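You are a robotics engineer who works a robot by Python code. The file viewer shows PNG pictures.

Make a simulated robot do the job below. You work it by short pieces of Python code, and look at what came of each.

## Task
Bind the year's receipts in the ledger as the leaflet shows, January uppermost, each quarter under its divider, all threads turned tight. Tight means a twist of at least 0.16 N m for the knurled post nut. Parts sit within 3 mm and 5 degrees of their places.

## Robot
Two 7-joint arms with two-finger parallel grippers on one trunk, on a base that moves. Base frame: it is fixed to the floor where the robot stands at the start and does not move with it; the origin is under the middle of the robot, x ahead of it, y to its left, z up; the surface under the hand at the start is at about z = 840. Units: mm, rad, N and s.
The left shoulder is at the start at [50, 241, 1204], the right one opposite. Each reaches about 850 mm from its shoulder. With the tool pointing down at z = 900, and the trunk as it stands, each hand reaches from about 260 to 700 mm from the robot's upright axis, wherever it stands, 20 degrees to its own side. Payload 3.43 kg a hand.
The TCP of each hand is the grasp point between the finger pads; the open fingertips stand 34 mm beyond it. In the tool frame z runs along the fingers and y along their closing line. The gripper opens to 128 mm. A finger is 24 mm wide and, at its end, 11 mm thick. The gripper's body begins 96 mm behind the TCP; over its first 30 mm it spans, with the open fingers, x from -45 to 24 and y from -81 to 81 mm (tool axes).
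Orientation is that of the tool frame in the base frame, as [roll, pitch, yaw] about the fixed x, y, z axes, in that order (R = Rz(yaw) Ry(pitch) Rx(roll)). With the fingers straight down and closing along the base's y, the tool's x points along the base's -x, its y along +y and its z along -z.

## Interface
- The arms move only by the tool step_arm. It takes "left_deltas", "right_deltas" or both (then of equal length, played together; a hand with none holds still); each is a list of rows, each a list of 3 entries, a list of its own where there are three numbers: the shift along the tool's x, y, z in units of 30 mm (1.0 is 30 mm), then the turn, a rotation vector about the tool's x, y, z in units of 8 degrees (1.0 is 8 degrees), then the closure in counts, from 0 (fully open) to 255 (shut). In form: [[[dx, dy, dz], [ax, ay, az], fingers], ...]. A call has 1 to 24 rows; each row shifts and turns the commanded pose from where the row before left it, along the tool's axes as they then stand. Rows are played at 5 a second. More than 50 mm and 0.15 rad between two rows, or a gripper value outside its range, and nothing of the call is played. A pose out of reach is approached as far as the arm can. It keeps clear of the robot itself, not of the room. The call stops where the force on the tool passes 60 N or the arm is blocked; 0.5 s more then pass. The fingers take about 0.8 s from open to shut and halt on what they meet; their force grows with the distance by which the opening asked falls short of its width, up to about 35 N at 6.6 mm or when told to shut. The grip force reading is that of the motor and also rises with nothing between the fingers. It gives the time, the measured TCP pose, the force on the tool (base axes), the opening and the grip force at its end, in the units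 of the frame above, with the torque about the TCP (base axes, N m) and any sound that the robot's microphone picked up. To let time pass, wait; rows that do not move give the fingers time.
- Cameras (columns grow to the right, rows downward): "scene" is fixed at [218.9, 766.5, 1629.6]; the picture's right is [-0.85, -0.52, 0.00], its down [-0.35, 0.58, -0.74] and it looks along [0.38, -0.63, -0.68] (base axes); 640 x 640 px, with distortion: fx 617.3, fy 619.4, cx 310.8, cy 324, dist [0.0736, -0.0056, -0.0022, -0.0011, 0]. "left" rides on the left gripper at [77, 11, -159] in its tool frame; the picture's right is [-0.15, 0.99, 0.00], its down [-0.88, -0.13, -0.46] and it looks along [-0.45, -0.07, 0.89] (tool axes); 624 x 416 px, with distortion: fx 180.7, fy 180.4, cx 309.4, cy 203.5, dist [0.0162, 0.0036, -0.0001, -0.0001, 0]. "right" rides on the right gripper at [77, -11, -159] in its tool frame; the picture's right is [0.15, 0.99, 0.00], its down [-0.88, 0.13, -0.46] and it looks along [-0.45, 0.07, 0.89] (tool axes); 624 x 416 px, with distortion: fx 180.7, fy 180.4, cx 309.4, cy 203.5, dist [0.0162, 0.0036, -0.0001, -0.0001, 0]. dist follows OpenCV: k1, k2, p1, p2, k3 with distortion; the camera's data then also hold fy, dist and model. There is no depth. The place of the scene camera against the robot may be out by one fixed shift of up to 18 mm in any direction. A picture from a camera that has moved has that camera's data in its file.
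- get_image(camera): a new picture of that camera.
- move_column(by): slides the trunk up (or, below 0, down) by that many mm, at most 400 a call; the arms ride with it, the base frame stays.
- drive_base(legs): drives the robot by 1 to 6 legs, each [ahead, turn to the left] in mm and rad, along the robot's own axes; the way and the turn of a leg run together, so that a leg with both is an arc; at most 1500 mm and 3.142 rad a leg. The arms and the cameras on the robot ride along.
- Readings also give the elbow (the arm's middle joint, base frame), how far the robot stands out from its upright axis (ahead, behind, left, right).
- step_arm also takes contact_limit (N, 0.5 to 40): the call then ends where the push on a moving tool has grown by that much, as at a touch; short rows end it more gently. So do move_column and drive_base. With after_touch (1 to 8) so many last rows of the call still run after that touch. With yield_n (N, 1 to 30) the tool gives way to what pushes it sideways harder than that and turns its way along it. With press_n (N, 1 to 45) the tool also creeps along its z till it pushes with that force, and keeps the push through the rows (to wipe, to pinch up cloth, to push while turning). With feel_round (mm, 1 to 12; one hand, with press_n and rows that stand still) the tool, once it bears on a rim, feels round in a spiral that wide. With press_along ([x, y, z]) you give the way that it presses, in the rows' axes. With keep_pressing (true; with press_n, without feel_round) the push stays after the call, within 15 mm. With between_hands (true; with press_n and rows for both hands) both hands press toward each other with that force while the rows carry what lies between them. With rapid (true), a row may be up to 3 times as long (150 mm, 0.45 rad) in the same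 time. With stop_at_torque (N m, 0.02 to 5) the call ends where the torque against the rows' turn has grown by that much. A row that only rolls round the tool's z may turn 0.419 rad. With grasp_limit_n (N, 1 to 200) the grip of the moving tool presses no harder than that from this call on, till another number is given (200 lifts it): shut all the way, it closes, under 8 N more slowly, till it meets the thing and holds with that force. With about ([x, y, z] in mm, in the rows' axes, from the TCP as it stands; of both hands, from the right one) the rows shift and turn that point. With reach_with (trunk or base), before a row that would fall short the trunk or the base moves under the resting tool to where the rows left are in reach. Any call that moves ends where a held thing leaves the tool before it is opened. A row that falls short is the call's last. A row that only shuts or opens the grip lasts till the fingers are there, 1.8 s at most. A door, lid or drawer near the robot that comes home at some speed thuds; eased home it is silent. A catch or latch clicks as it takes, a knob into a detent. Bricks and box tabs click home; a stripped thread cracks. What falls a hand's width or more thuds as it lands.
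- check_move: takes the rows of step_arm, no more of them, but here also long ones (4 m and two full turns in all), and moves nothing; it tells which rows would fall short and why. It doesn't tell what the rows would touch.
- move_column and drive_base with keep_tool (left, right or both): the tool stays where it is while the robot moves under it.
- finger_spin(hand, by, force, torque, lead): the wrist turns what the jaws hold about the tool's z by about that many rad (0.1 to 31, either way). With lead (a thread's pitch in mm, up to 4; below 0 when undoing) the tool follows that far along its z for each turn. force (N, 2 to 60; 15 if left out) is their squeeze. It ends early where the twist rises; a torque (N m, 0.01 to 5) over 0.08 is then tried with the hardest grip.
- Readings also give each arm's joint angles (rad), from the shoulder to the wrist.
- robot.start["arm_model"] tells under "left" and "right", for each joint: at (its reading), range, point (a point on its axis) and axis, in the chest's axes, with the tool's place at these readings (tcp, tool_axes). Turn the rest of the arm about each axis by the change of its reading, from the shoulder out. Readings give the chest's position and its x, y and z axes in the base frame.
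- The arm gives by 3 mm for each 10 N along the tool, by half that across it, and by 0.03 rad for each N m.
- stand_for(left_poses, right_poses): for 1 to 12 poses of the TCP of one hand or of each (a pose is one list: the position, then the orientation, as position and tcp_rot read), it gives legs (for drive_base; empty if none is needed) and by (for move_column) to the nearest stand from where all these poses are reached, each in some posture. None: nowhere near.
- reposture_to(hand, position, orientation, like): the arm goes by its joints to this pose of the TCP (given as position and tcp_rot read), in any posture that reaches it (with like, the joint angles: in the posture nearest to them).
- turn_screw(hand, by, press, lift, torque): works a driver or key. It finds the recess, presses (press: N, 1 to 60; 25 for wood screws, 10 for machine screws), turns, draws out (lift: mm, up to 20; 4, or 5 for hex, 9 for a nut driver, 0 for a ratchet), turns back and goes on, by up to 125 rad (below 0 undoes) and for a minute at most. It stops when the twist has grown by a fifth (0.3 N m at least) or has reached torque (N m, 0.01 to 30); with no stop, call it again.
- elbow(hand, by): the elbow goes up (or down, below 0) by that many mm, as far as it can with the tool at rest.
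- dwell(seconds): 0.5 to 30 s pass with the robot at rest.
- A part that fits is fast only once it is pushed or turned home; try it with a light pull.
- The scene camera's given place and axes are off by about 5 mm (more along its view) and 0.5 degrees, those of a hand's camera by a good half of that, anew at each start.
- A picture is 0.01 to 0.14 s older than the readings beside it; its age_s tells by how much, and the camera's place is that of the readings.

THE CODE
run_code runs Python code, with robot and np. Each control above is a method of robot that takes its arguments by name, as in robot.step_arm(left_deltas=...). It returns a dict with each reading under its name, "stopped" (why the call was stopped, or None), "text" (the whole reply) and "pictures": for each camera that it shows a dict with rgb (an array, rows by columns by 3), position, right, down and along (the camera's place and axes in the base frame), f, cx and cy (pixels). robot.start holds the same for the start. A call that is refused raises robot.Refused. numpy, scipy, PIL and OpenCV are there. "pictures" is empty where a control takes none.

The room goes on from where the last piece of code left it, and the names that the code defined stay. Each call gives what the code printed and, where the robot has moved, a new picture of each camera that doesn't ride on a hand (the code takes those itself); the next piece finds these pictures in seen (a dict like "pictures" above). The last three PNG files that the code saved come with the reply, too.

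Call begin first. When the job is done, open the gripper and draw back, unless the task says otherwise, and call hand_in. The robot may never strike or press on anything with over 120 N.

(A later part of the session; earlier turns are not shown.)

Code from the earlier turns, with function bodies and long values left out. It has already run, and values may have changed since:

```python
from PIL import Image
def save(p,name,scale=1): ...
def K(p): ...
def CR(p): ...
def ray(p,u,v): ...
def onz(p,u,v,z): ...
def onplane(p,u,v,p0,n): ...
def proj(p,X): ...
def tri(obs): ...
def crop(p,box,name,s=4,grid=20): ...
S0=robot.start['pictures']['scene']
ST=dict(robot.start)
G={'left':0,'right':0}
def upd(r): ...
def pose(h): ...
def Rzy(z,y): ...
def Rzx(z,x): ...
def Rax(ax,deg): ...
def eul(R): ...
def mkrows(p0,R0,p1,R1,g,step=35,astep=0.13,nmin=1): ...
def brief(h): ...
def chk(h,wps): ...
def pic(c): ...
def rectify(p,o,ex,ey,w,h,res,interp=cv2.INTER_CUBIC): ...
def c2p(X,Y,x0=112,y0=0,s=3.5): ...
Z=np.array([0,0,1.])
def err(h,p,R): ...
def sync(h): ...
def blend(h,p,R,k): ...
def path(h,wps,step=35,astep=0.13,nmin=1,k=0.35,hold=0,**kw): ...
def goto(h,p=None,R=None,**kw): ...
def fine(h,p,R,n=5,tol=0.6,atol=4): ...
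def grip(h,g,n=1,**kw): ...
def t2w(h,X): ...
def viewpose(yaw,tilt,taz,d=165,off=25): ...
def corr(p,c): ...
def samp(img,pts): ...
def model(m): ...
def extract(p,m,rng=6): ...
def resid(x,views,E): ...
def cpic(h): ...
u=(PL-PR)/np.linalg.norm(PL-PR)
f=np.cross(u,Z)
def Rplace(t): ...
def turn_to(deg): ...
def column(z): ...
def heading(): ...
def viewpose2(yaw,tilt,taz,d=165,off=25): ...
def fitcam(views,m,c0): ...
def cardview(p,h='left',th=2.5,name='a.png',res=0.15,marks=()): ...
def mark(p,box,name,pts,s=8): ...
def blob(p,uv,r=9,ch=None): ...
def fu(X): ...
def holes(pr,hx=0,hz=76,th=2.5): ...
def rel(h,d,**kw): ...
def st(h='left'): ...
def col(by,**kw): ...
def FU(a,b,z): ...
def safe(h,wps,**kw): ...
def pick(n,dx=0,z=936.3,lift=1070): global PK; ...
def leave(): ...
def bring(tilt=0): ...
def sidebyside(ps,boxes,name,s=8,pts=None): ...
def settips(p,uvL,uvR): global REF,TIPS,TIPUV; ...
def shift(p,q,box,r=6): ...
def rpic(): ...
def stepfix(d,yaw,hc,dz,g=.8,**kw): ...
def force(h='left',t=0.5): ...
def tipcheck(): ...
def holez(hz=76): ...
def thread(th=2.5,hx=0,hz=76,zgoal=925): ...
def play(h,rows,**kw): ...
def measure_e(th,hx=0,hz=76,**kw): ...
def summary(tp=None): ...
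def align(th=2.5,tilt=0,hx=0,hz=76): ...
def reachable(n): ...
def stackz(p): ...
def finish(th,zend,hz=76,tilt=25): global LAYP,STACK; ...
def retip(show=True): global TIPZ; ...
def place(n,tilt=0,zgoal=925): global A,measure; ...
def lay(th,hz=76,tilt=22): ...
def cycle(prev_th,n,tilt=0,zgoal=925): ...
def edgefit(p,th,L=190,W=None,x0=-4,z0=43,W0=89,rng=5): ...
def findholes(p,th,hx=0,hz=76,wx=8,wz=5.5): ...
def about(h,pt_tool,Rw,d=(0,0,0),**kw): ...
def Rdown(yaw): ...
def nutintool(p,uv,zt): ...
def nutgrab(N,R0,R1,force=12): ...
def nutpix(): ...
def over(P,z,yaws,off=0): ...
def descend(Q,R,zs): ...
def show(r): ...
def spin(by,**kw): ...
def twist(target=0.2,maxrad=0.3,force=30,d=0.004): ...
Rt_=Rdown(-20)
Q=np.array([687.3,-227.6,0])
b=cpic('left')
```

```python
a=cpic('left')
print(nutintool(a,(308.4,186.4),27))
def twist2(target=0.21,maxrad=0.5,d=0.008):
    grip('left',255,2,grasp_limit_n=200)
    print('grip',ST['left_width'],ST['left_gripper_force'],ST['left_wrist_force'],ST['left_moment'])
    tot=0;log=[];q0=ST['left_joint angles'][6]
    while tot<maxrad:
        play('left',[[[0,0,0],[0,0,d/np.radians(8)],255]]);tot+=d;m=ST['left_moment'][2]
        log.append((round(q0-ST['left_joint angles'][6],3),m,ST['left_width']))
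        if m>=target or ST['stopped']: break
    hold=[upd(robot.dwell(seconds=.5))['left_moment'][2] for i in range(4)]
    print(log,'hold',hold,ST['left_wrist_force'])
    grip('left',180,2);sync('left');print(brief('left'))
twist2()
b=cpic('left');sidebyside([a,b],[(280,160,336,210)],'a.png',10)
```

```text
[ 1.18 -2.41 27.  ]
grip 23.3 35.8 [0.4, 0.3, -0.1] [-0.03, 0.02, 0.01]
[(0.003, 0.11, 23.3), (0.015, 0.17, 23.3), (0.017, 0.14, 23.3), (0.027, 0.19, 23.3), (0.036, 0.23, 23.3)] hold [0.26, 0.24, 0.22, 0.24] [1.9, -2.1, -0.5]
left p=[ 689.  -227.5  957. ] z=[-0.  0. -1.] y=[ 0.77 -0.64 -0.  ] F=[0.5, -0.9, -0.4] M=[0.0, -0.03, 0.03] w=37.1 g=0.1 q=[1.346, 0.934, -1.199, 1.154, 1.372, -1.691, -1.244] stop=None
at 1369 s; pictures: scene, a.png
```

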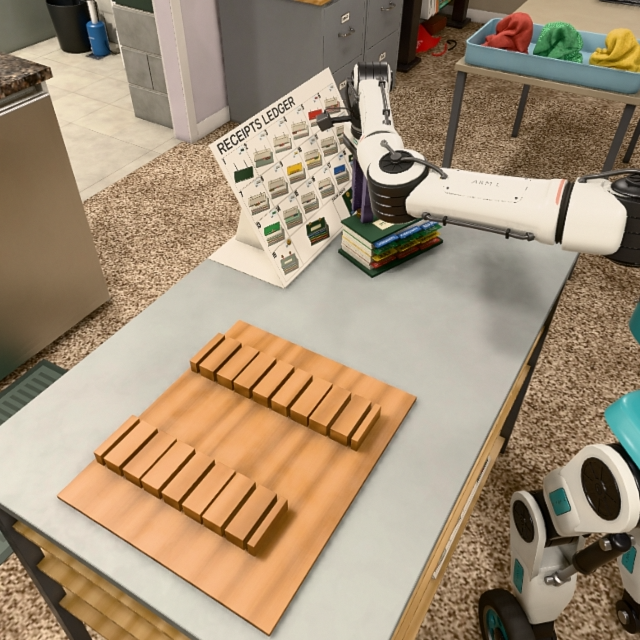

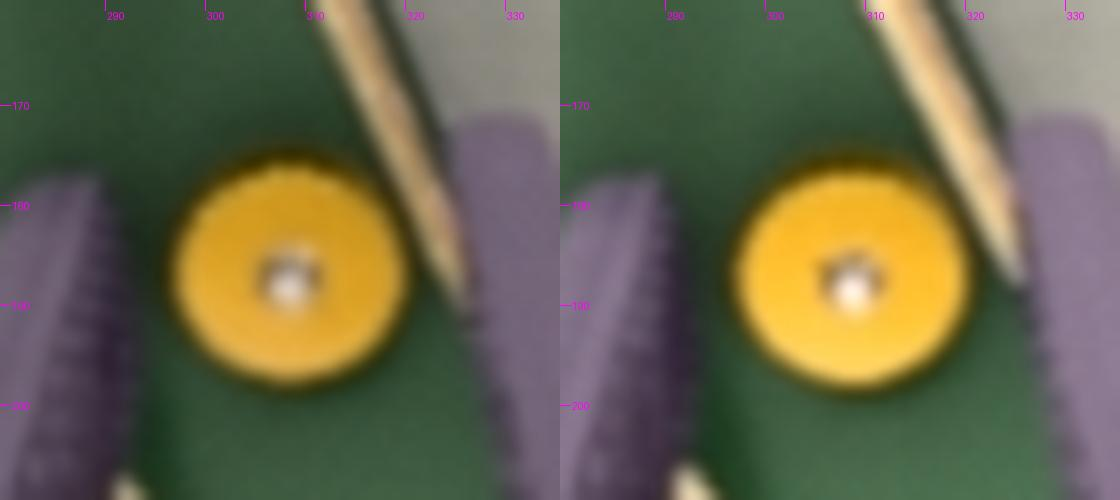

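```python
G['left']=175
rel('left',Z*12,step=2,k=0,contact_limit=4)
Rt_=Rdown(-38)
safe('left',[([688,-227.5,990],Rt_)],step=10);Q=np.array([647.5,-328.2,0])
safe('left',[(Q+Z*990,Rt_)]);descend(Q,Rt_,[975,968,962,959])
r=rel('left',-Z*9,step=.6,contact_limit=2.5,k=0);print(brief('left'))
rel('left',Z*2.3,k=0,hold=2);print(brief('left'))
a=cpic('left');sidebyside([a],[(280,160,336,210)],'a.png',10)
twist2(maxrad=.12)
```

```text
975 [ 0.2  0.3 -1.3] [-3.61 -3.01 -1.43] False
968 [ 0.1 -1.2  1.3] [ 6.25  4.76 -1.44] False
962 [1.  0.6 0.5] [-2.21 -2.83 -1.43] False
959 [ 0.2 -0.1  0.4] [-3.79 -1.6  -1.43] False
STOP stopped in row 13 (left hand): the force on the tool changed by as much as 
left p=[ 647.1 -327.8  955. ] z=[-0.  0. -1.] y=[ 0.79 -0.61 -0.  ] F=[-0.4, 0.3, 1.3] M=[-0.03, 0.02, -0.01] w=40.0 g=0.1 q=[1.384, 0.675, -1.218, 1.03, 1.325, -1.696, -1.082] stop=stopped in row 13 (left hand): the force on the tool changed by as much as was asked; the commanded pose now lies on the row's line, as far along as the tool got
left p=[ 647.8 -328.9  955.2] z=[-0.  0. -1.] y=[ 0.79 -0.61 -0.  ] F=[0.1, 0.5, 0.5] M=[-0.02, 0.01, 0.01] w=40.0 g=0.1 q=[1.388, 0.672, -1.218, 1.023, 1.325, -1.7, -1.086] stop=None
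grip 23.4 35.3 [-1.9, 1.2, 0.8] [0.01, -0.01, -0.02]
[(0.002, 0.15, 23.4), (0.011, 0.25, 23.4)] hold [0.28, 0.22, 0.23, 0.18] [-2.7, 2.9, -0.2]
left p=[ 647.1 -328.2  955.8] z=[-0. -0. -1.] y=[ 0.78 -0.63  0.  ] F=[-0.3, -0.1, -0.5] M=[-0.01, 0.01, 0.03] w=37.4 g=0.0 q=[1.384, 0.679, -1.216, 1.038, 1.325, -1.696, -1.1] stop=None
at 1386 s; pictures: scene, a.png
```

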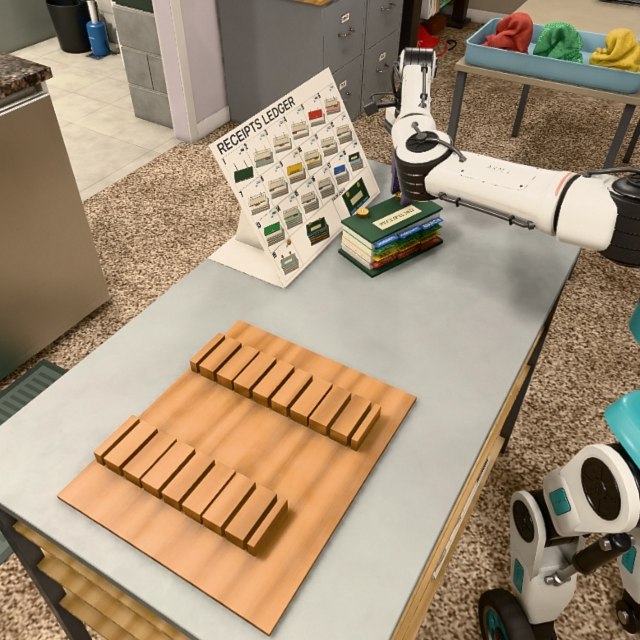

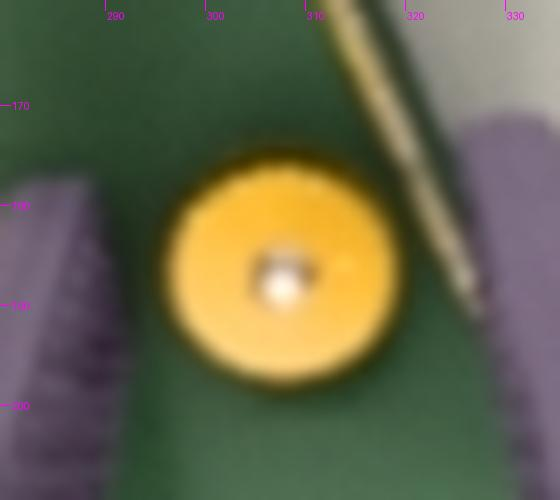

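```python
G['left']=175
rel('left',Z*12,step=2,k=0,contact_limit=4)
safe('left',[([645,-325,1030],Rdown(-20))],step=15)
G['left']=0
def Rfront(t): return Rzx(f*np.cos(np.radians(t))-Z*np.sin(np.radians(t)),-Z)
safe('left',[(FU(-60,0,1040),Rfront(60))],hold=1);top=cpic('left')
print(chk('left',[(FU(0,0,1060),Rfront(20)),(FU(10,0,1015),Rfront(0))])['text'])
print(chk('left',[(FU(-60,0,1000),Rfront(25))])['text'])
crop(top,(170,0,450,230),'a.png',4,20)
```

```text
every row is in reach
every row is in reach
at 1393 s; pictures: scene, a.png
```

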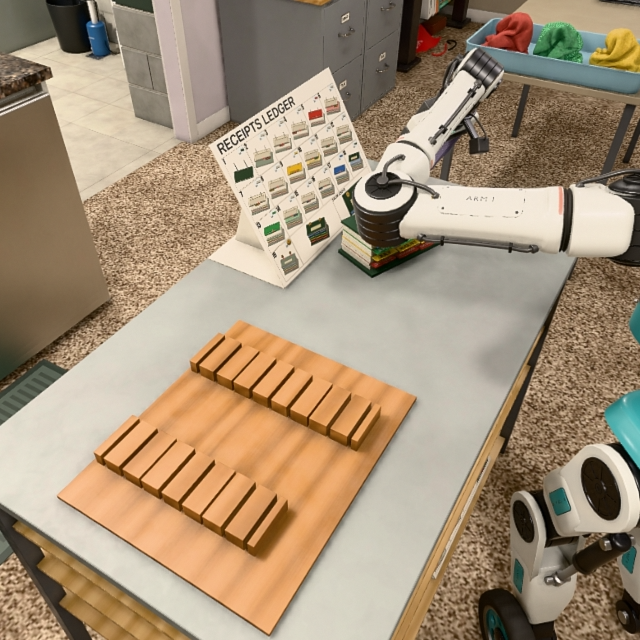

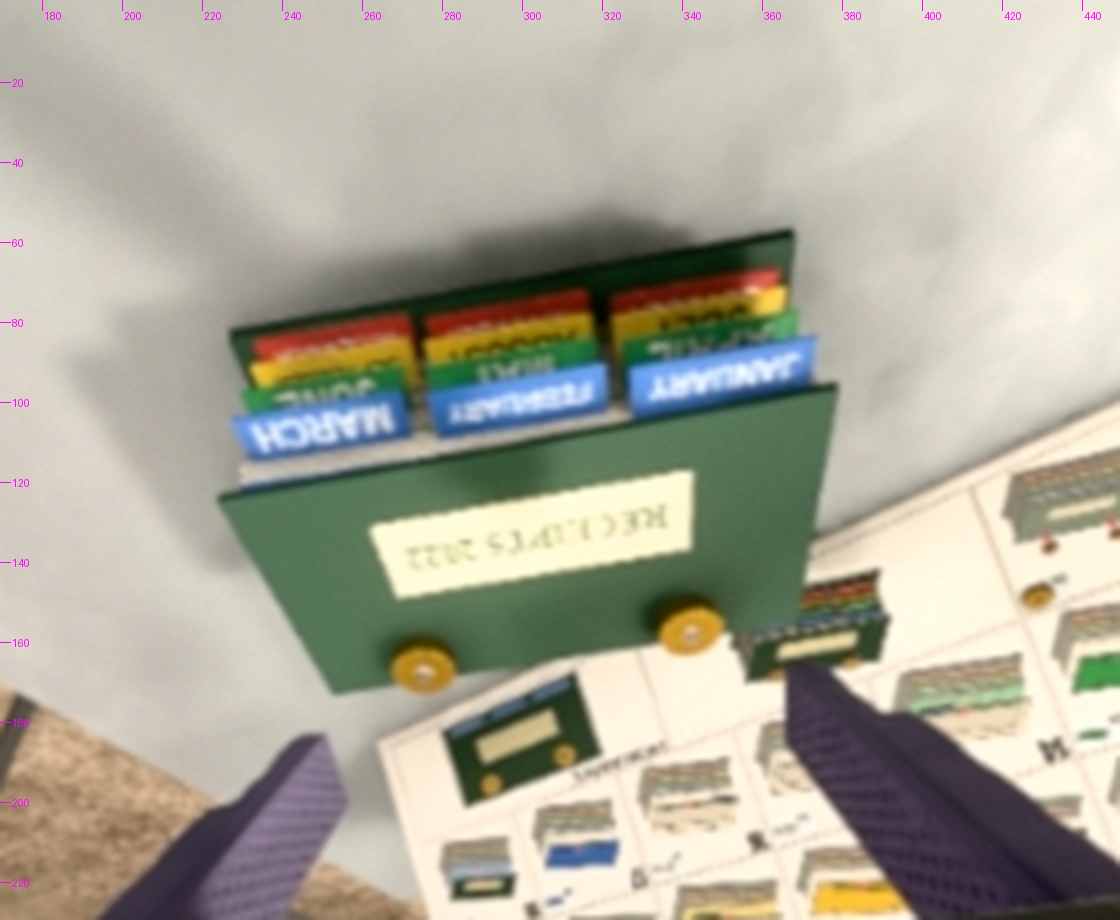

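```python
safe('left',[(FU(-20,0,1065),Rfront(20)),(FU(-10,0,1045),Rfront(3))],hold=1)
safe('left',[(FU(-5,0,1012),Rfront(0))],step=8,contact_limit=4,hold=1);sv=cpic('left');print(brief('left'),ST['left_elbow'])
Image.fromarray(rectify(sv,FU(0,110,945),-u,-Z,220,50,.15)).save('a.png')
safe('left',[(FU(-20,0,1045),Rfront(5)),(FU(-100,0,1000),Rfront(12))],step=15)
safe('left',[(FU(-105,0,965),Rfront(12))],step=8,contact_limit=4,hold=1);fv=cpic('left')
Image.fromarray(rectify(fv,FU(-80,115,950),-u,-Z,230,120,.18)).save('b.png')
```

```text
left p=[ 662.9 -276.3 1013.1] z=[ 0.93 -0.37 -0.  ] y=[0.37 0.93 0.  ] F=[0.2, 0.8, 0.4] M=[0.0, -0.01, 0.0] w=127.7 g=0.0 q=[0.833, 1.115, -1.346, 2.032, -0.527, -1.407, 1.824] stop=None [487.6, 95.0, 1098.5]
at 1401 s; pictures: scene, a.png, b.png
```

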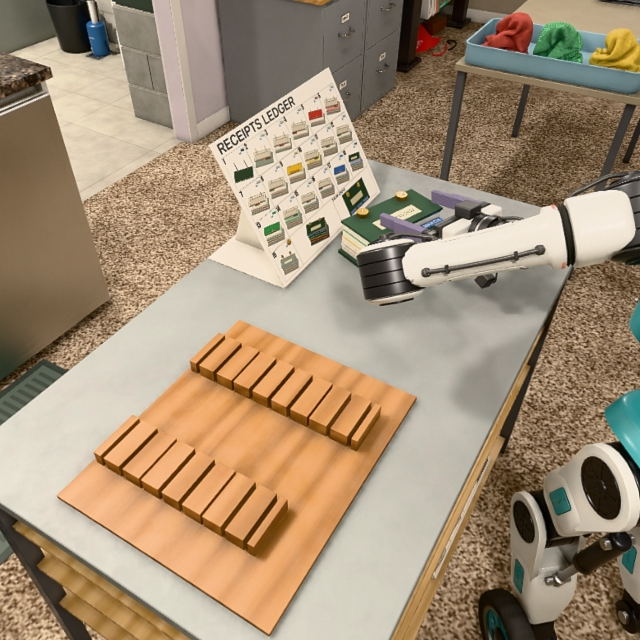

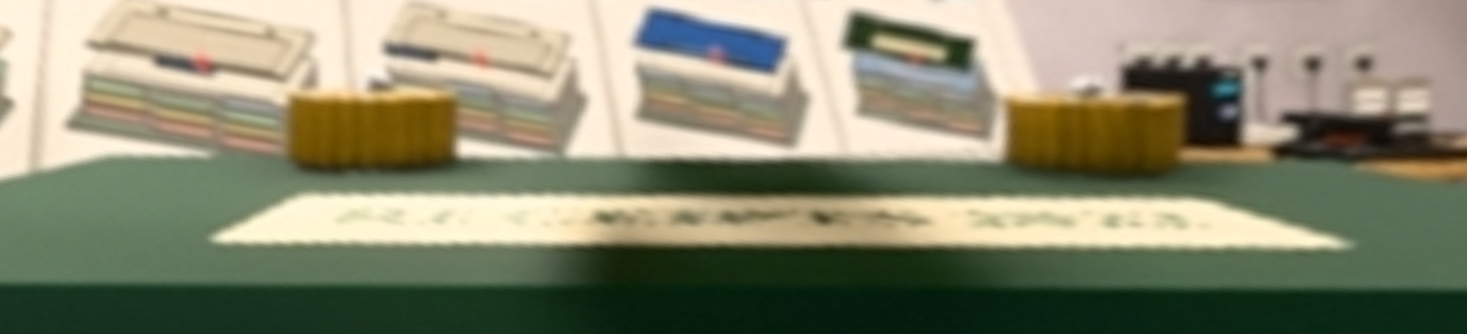

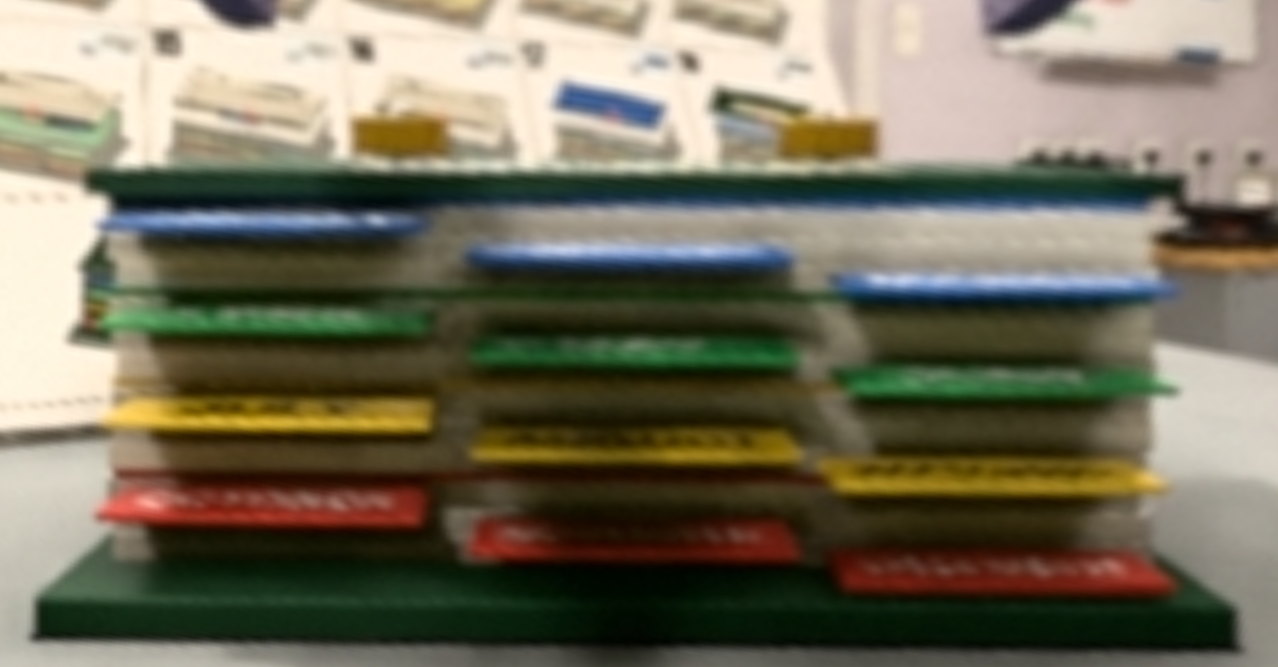

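```python
safe('left',[(FU(-130,0,1050),Rfront(25)),([440,-230,1110],Rfront(60))],hold=1)
print(brief('left'),ST['right_width'])
S1=robot.get_image(camera='scene')['pictures']['scene']
for n,box in dict(leaflet=(225,120,300,260),rack=(235,600,290,632),base=(362,268,386,282)).items(): print(n,shift(S0,S1,box,r=6))
Image.fromarray(np.hstack([S0['rgb'][170:300,310:460],S1['rgb'][170:300,310:460]])).resize((1200,520),Image.LANCZOS).save('a.png')
```

```text
Traceback (most recent call last):
  File "code111", line 2, in <module>
    safe('left',[(FU(-130,0,1050),Rfront(25)),([440,-230,1110],Rfront(60))],hold=1)
    ~~~~^^^^^^^^^^^^^^^^^^^^^^^^^^^^^^^^^^^^^^^^^^^^^^^^^^^^^^^^^^^^^^^^^^^^^^^^^^^
  File "code34", line 4, in safe
    if t!='every row is in reach': raise Exception(t)
                                   ^^^^^^^^^^^^^^^^^^
Exception: left hand would fall short: row 1, 2, 3 (row 1: joint 4 at its end (1 is at the shoulder); short by 27.0 mm and 0.07 rad; another posture of the arm reaches the last pose; with reach_with the robot looks for a place from which the rows are in reach)
at 1401 s; pictures: scene
```

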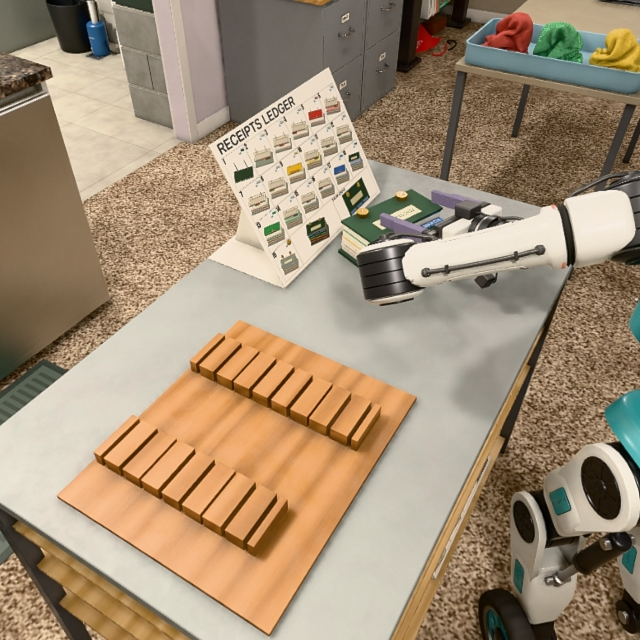

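```python
safe('left',[(FU(-90,-10,1005),Rfront(14)),(FU(-50,-20,1060),Rfront(30)),([560,-350,1090],Rfront(65)),([440,-400,1090],Rfront(85))],hold=1)
print(brief('left'),ST['right_width'])
S1=robot.get_image(camera='scene')['pictures']['scene']
for n,box in dict(leaflet=(225,120,300,260),rack=(235,600,290,632),base=(362,268,386,282)).items(): print(n,shift(S0,S1,box,r=6))
Image.fromarray(np.hstack([S0['rgb'][170:300,310:460],S1['rgb'][170:300,310:460]])).resize((1200,520),Image.LANCZOS).save('a.png')
```

```text
left p=[ 440.4 -398.7 1092.5] z=[ 0.08 -0.03 -1.  ] y=[0.36 0.93 0.  ] F=[0.7, 0.3, -0.2] M=[-0.02, -0.01, 0.02] w=127.7 g=0.1 q=[1.733, 0.515, -1.389, 1.534, 1.618, -1.834, 1.496] stop=None 127.9
leaflet (array([ 0., -0.]), np.float32(0.9996908))
rack (array([-0.2 ,  0.21]), np.float32(0.97434163))
base (array([-0.54, -0.38]), np.float32(0.86504596))
at 1404 s; pictures: scene, a.png
```

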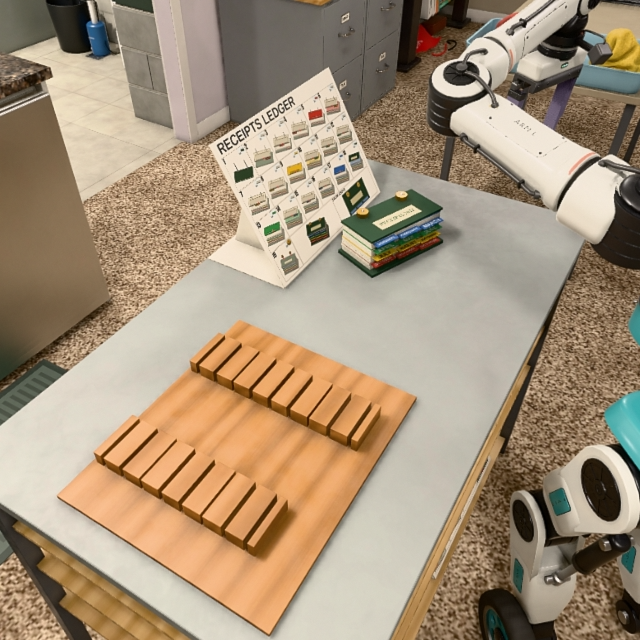

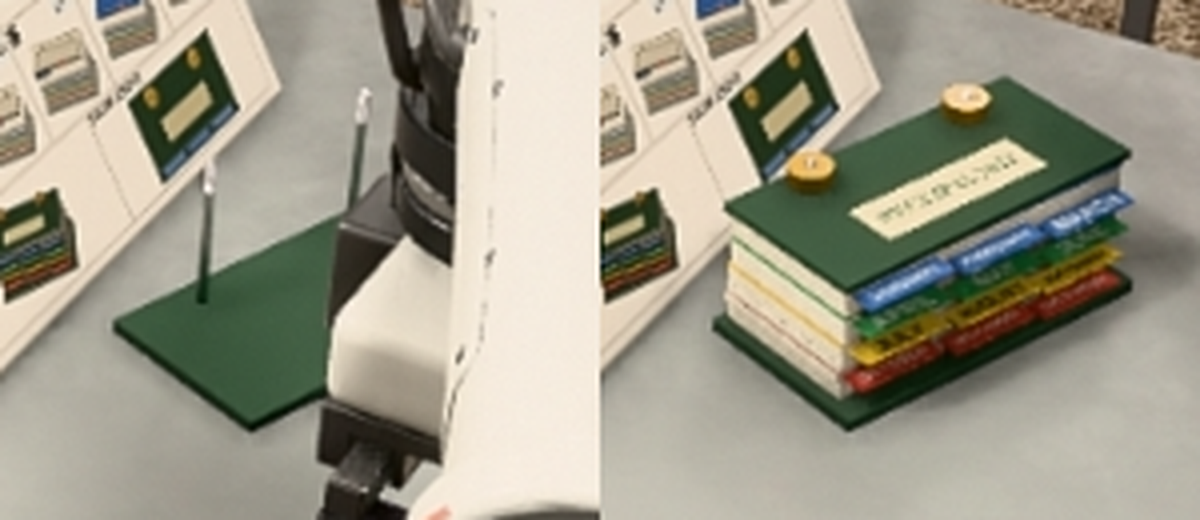

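Request:
hand_in()

```text
Handed in.
```

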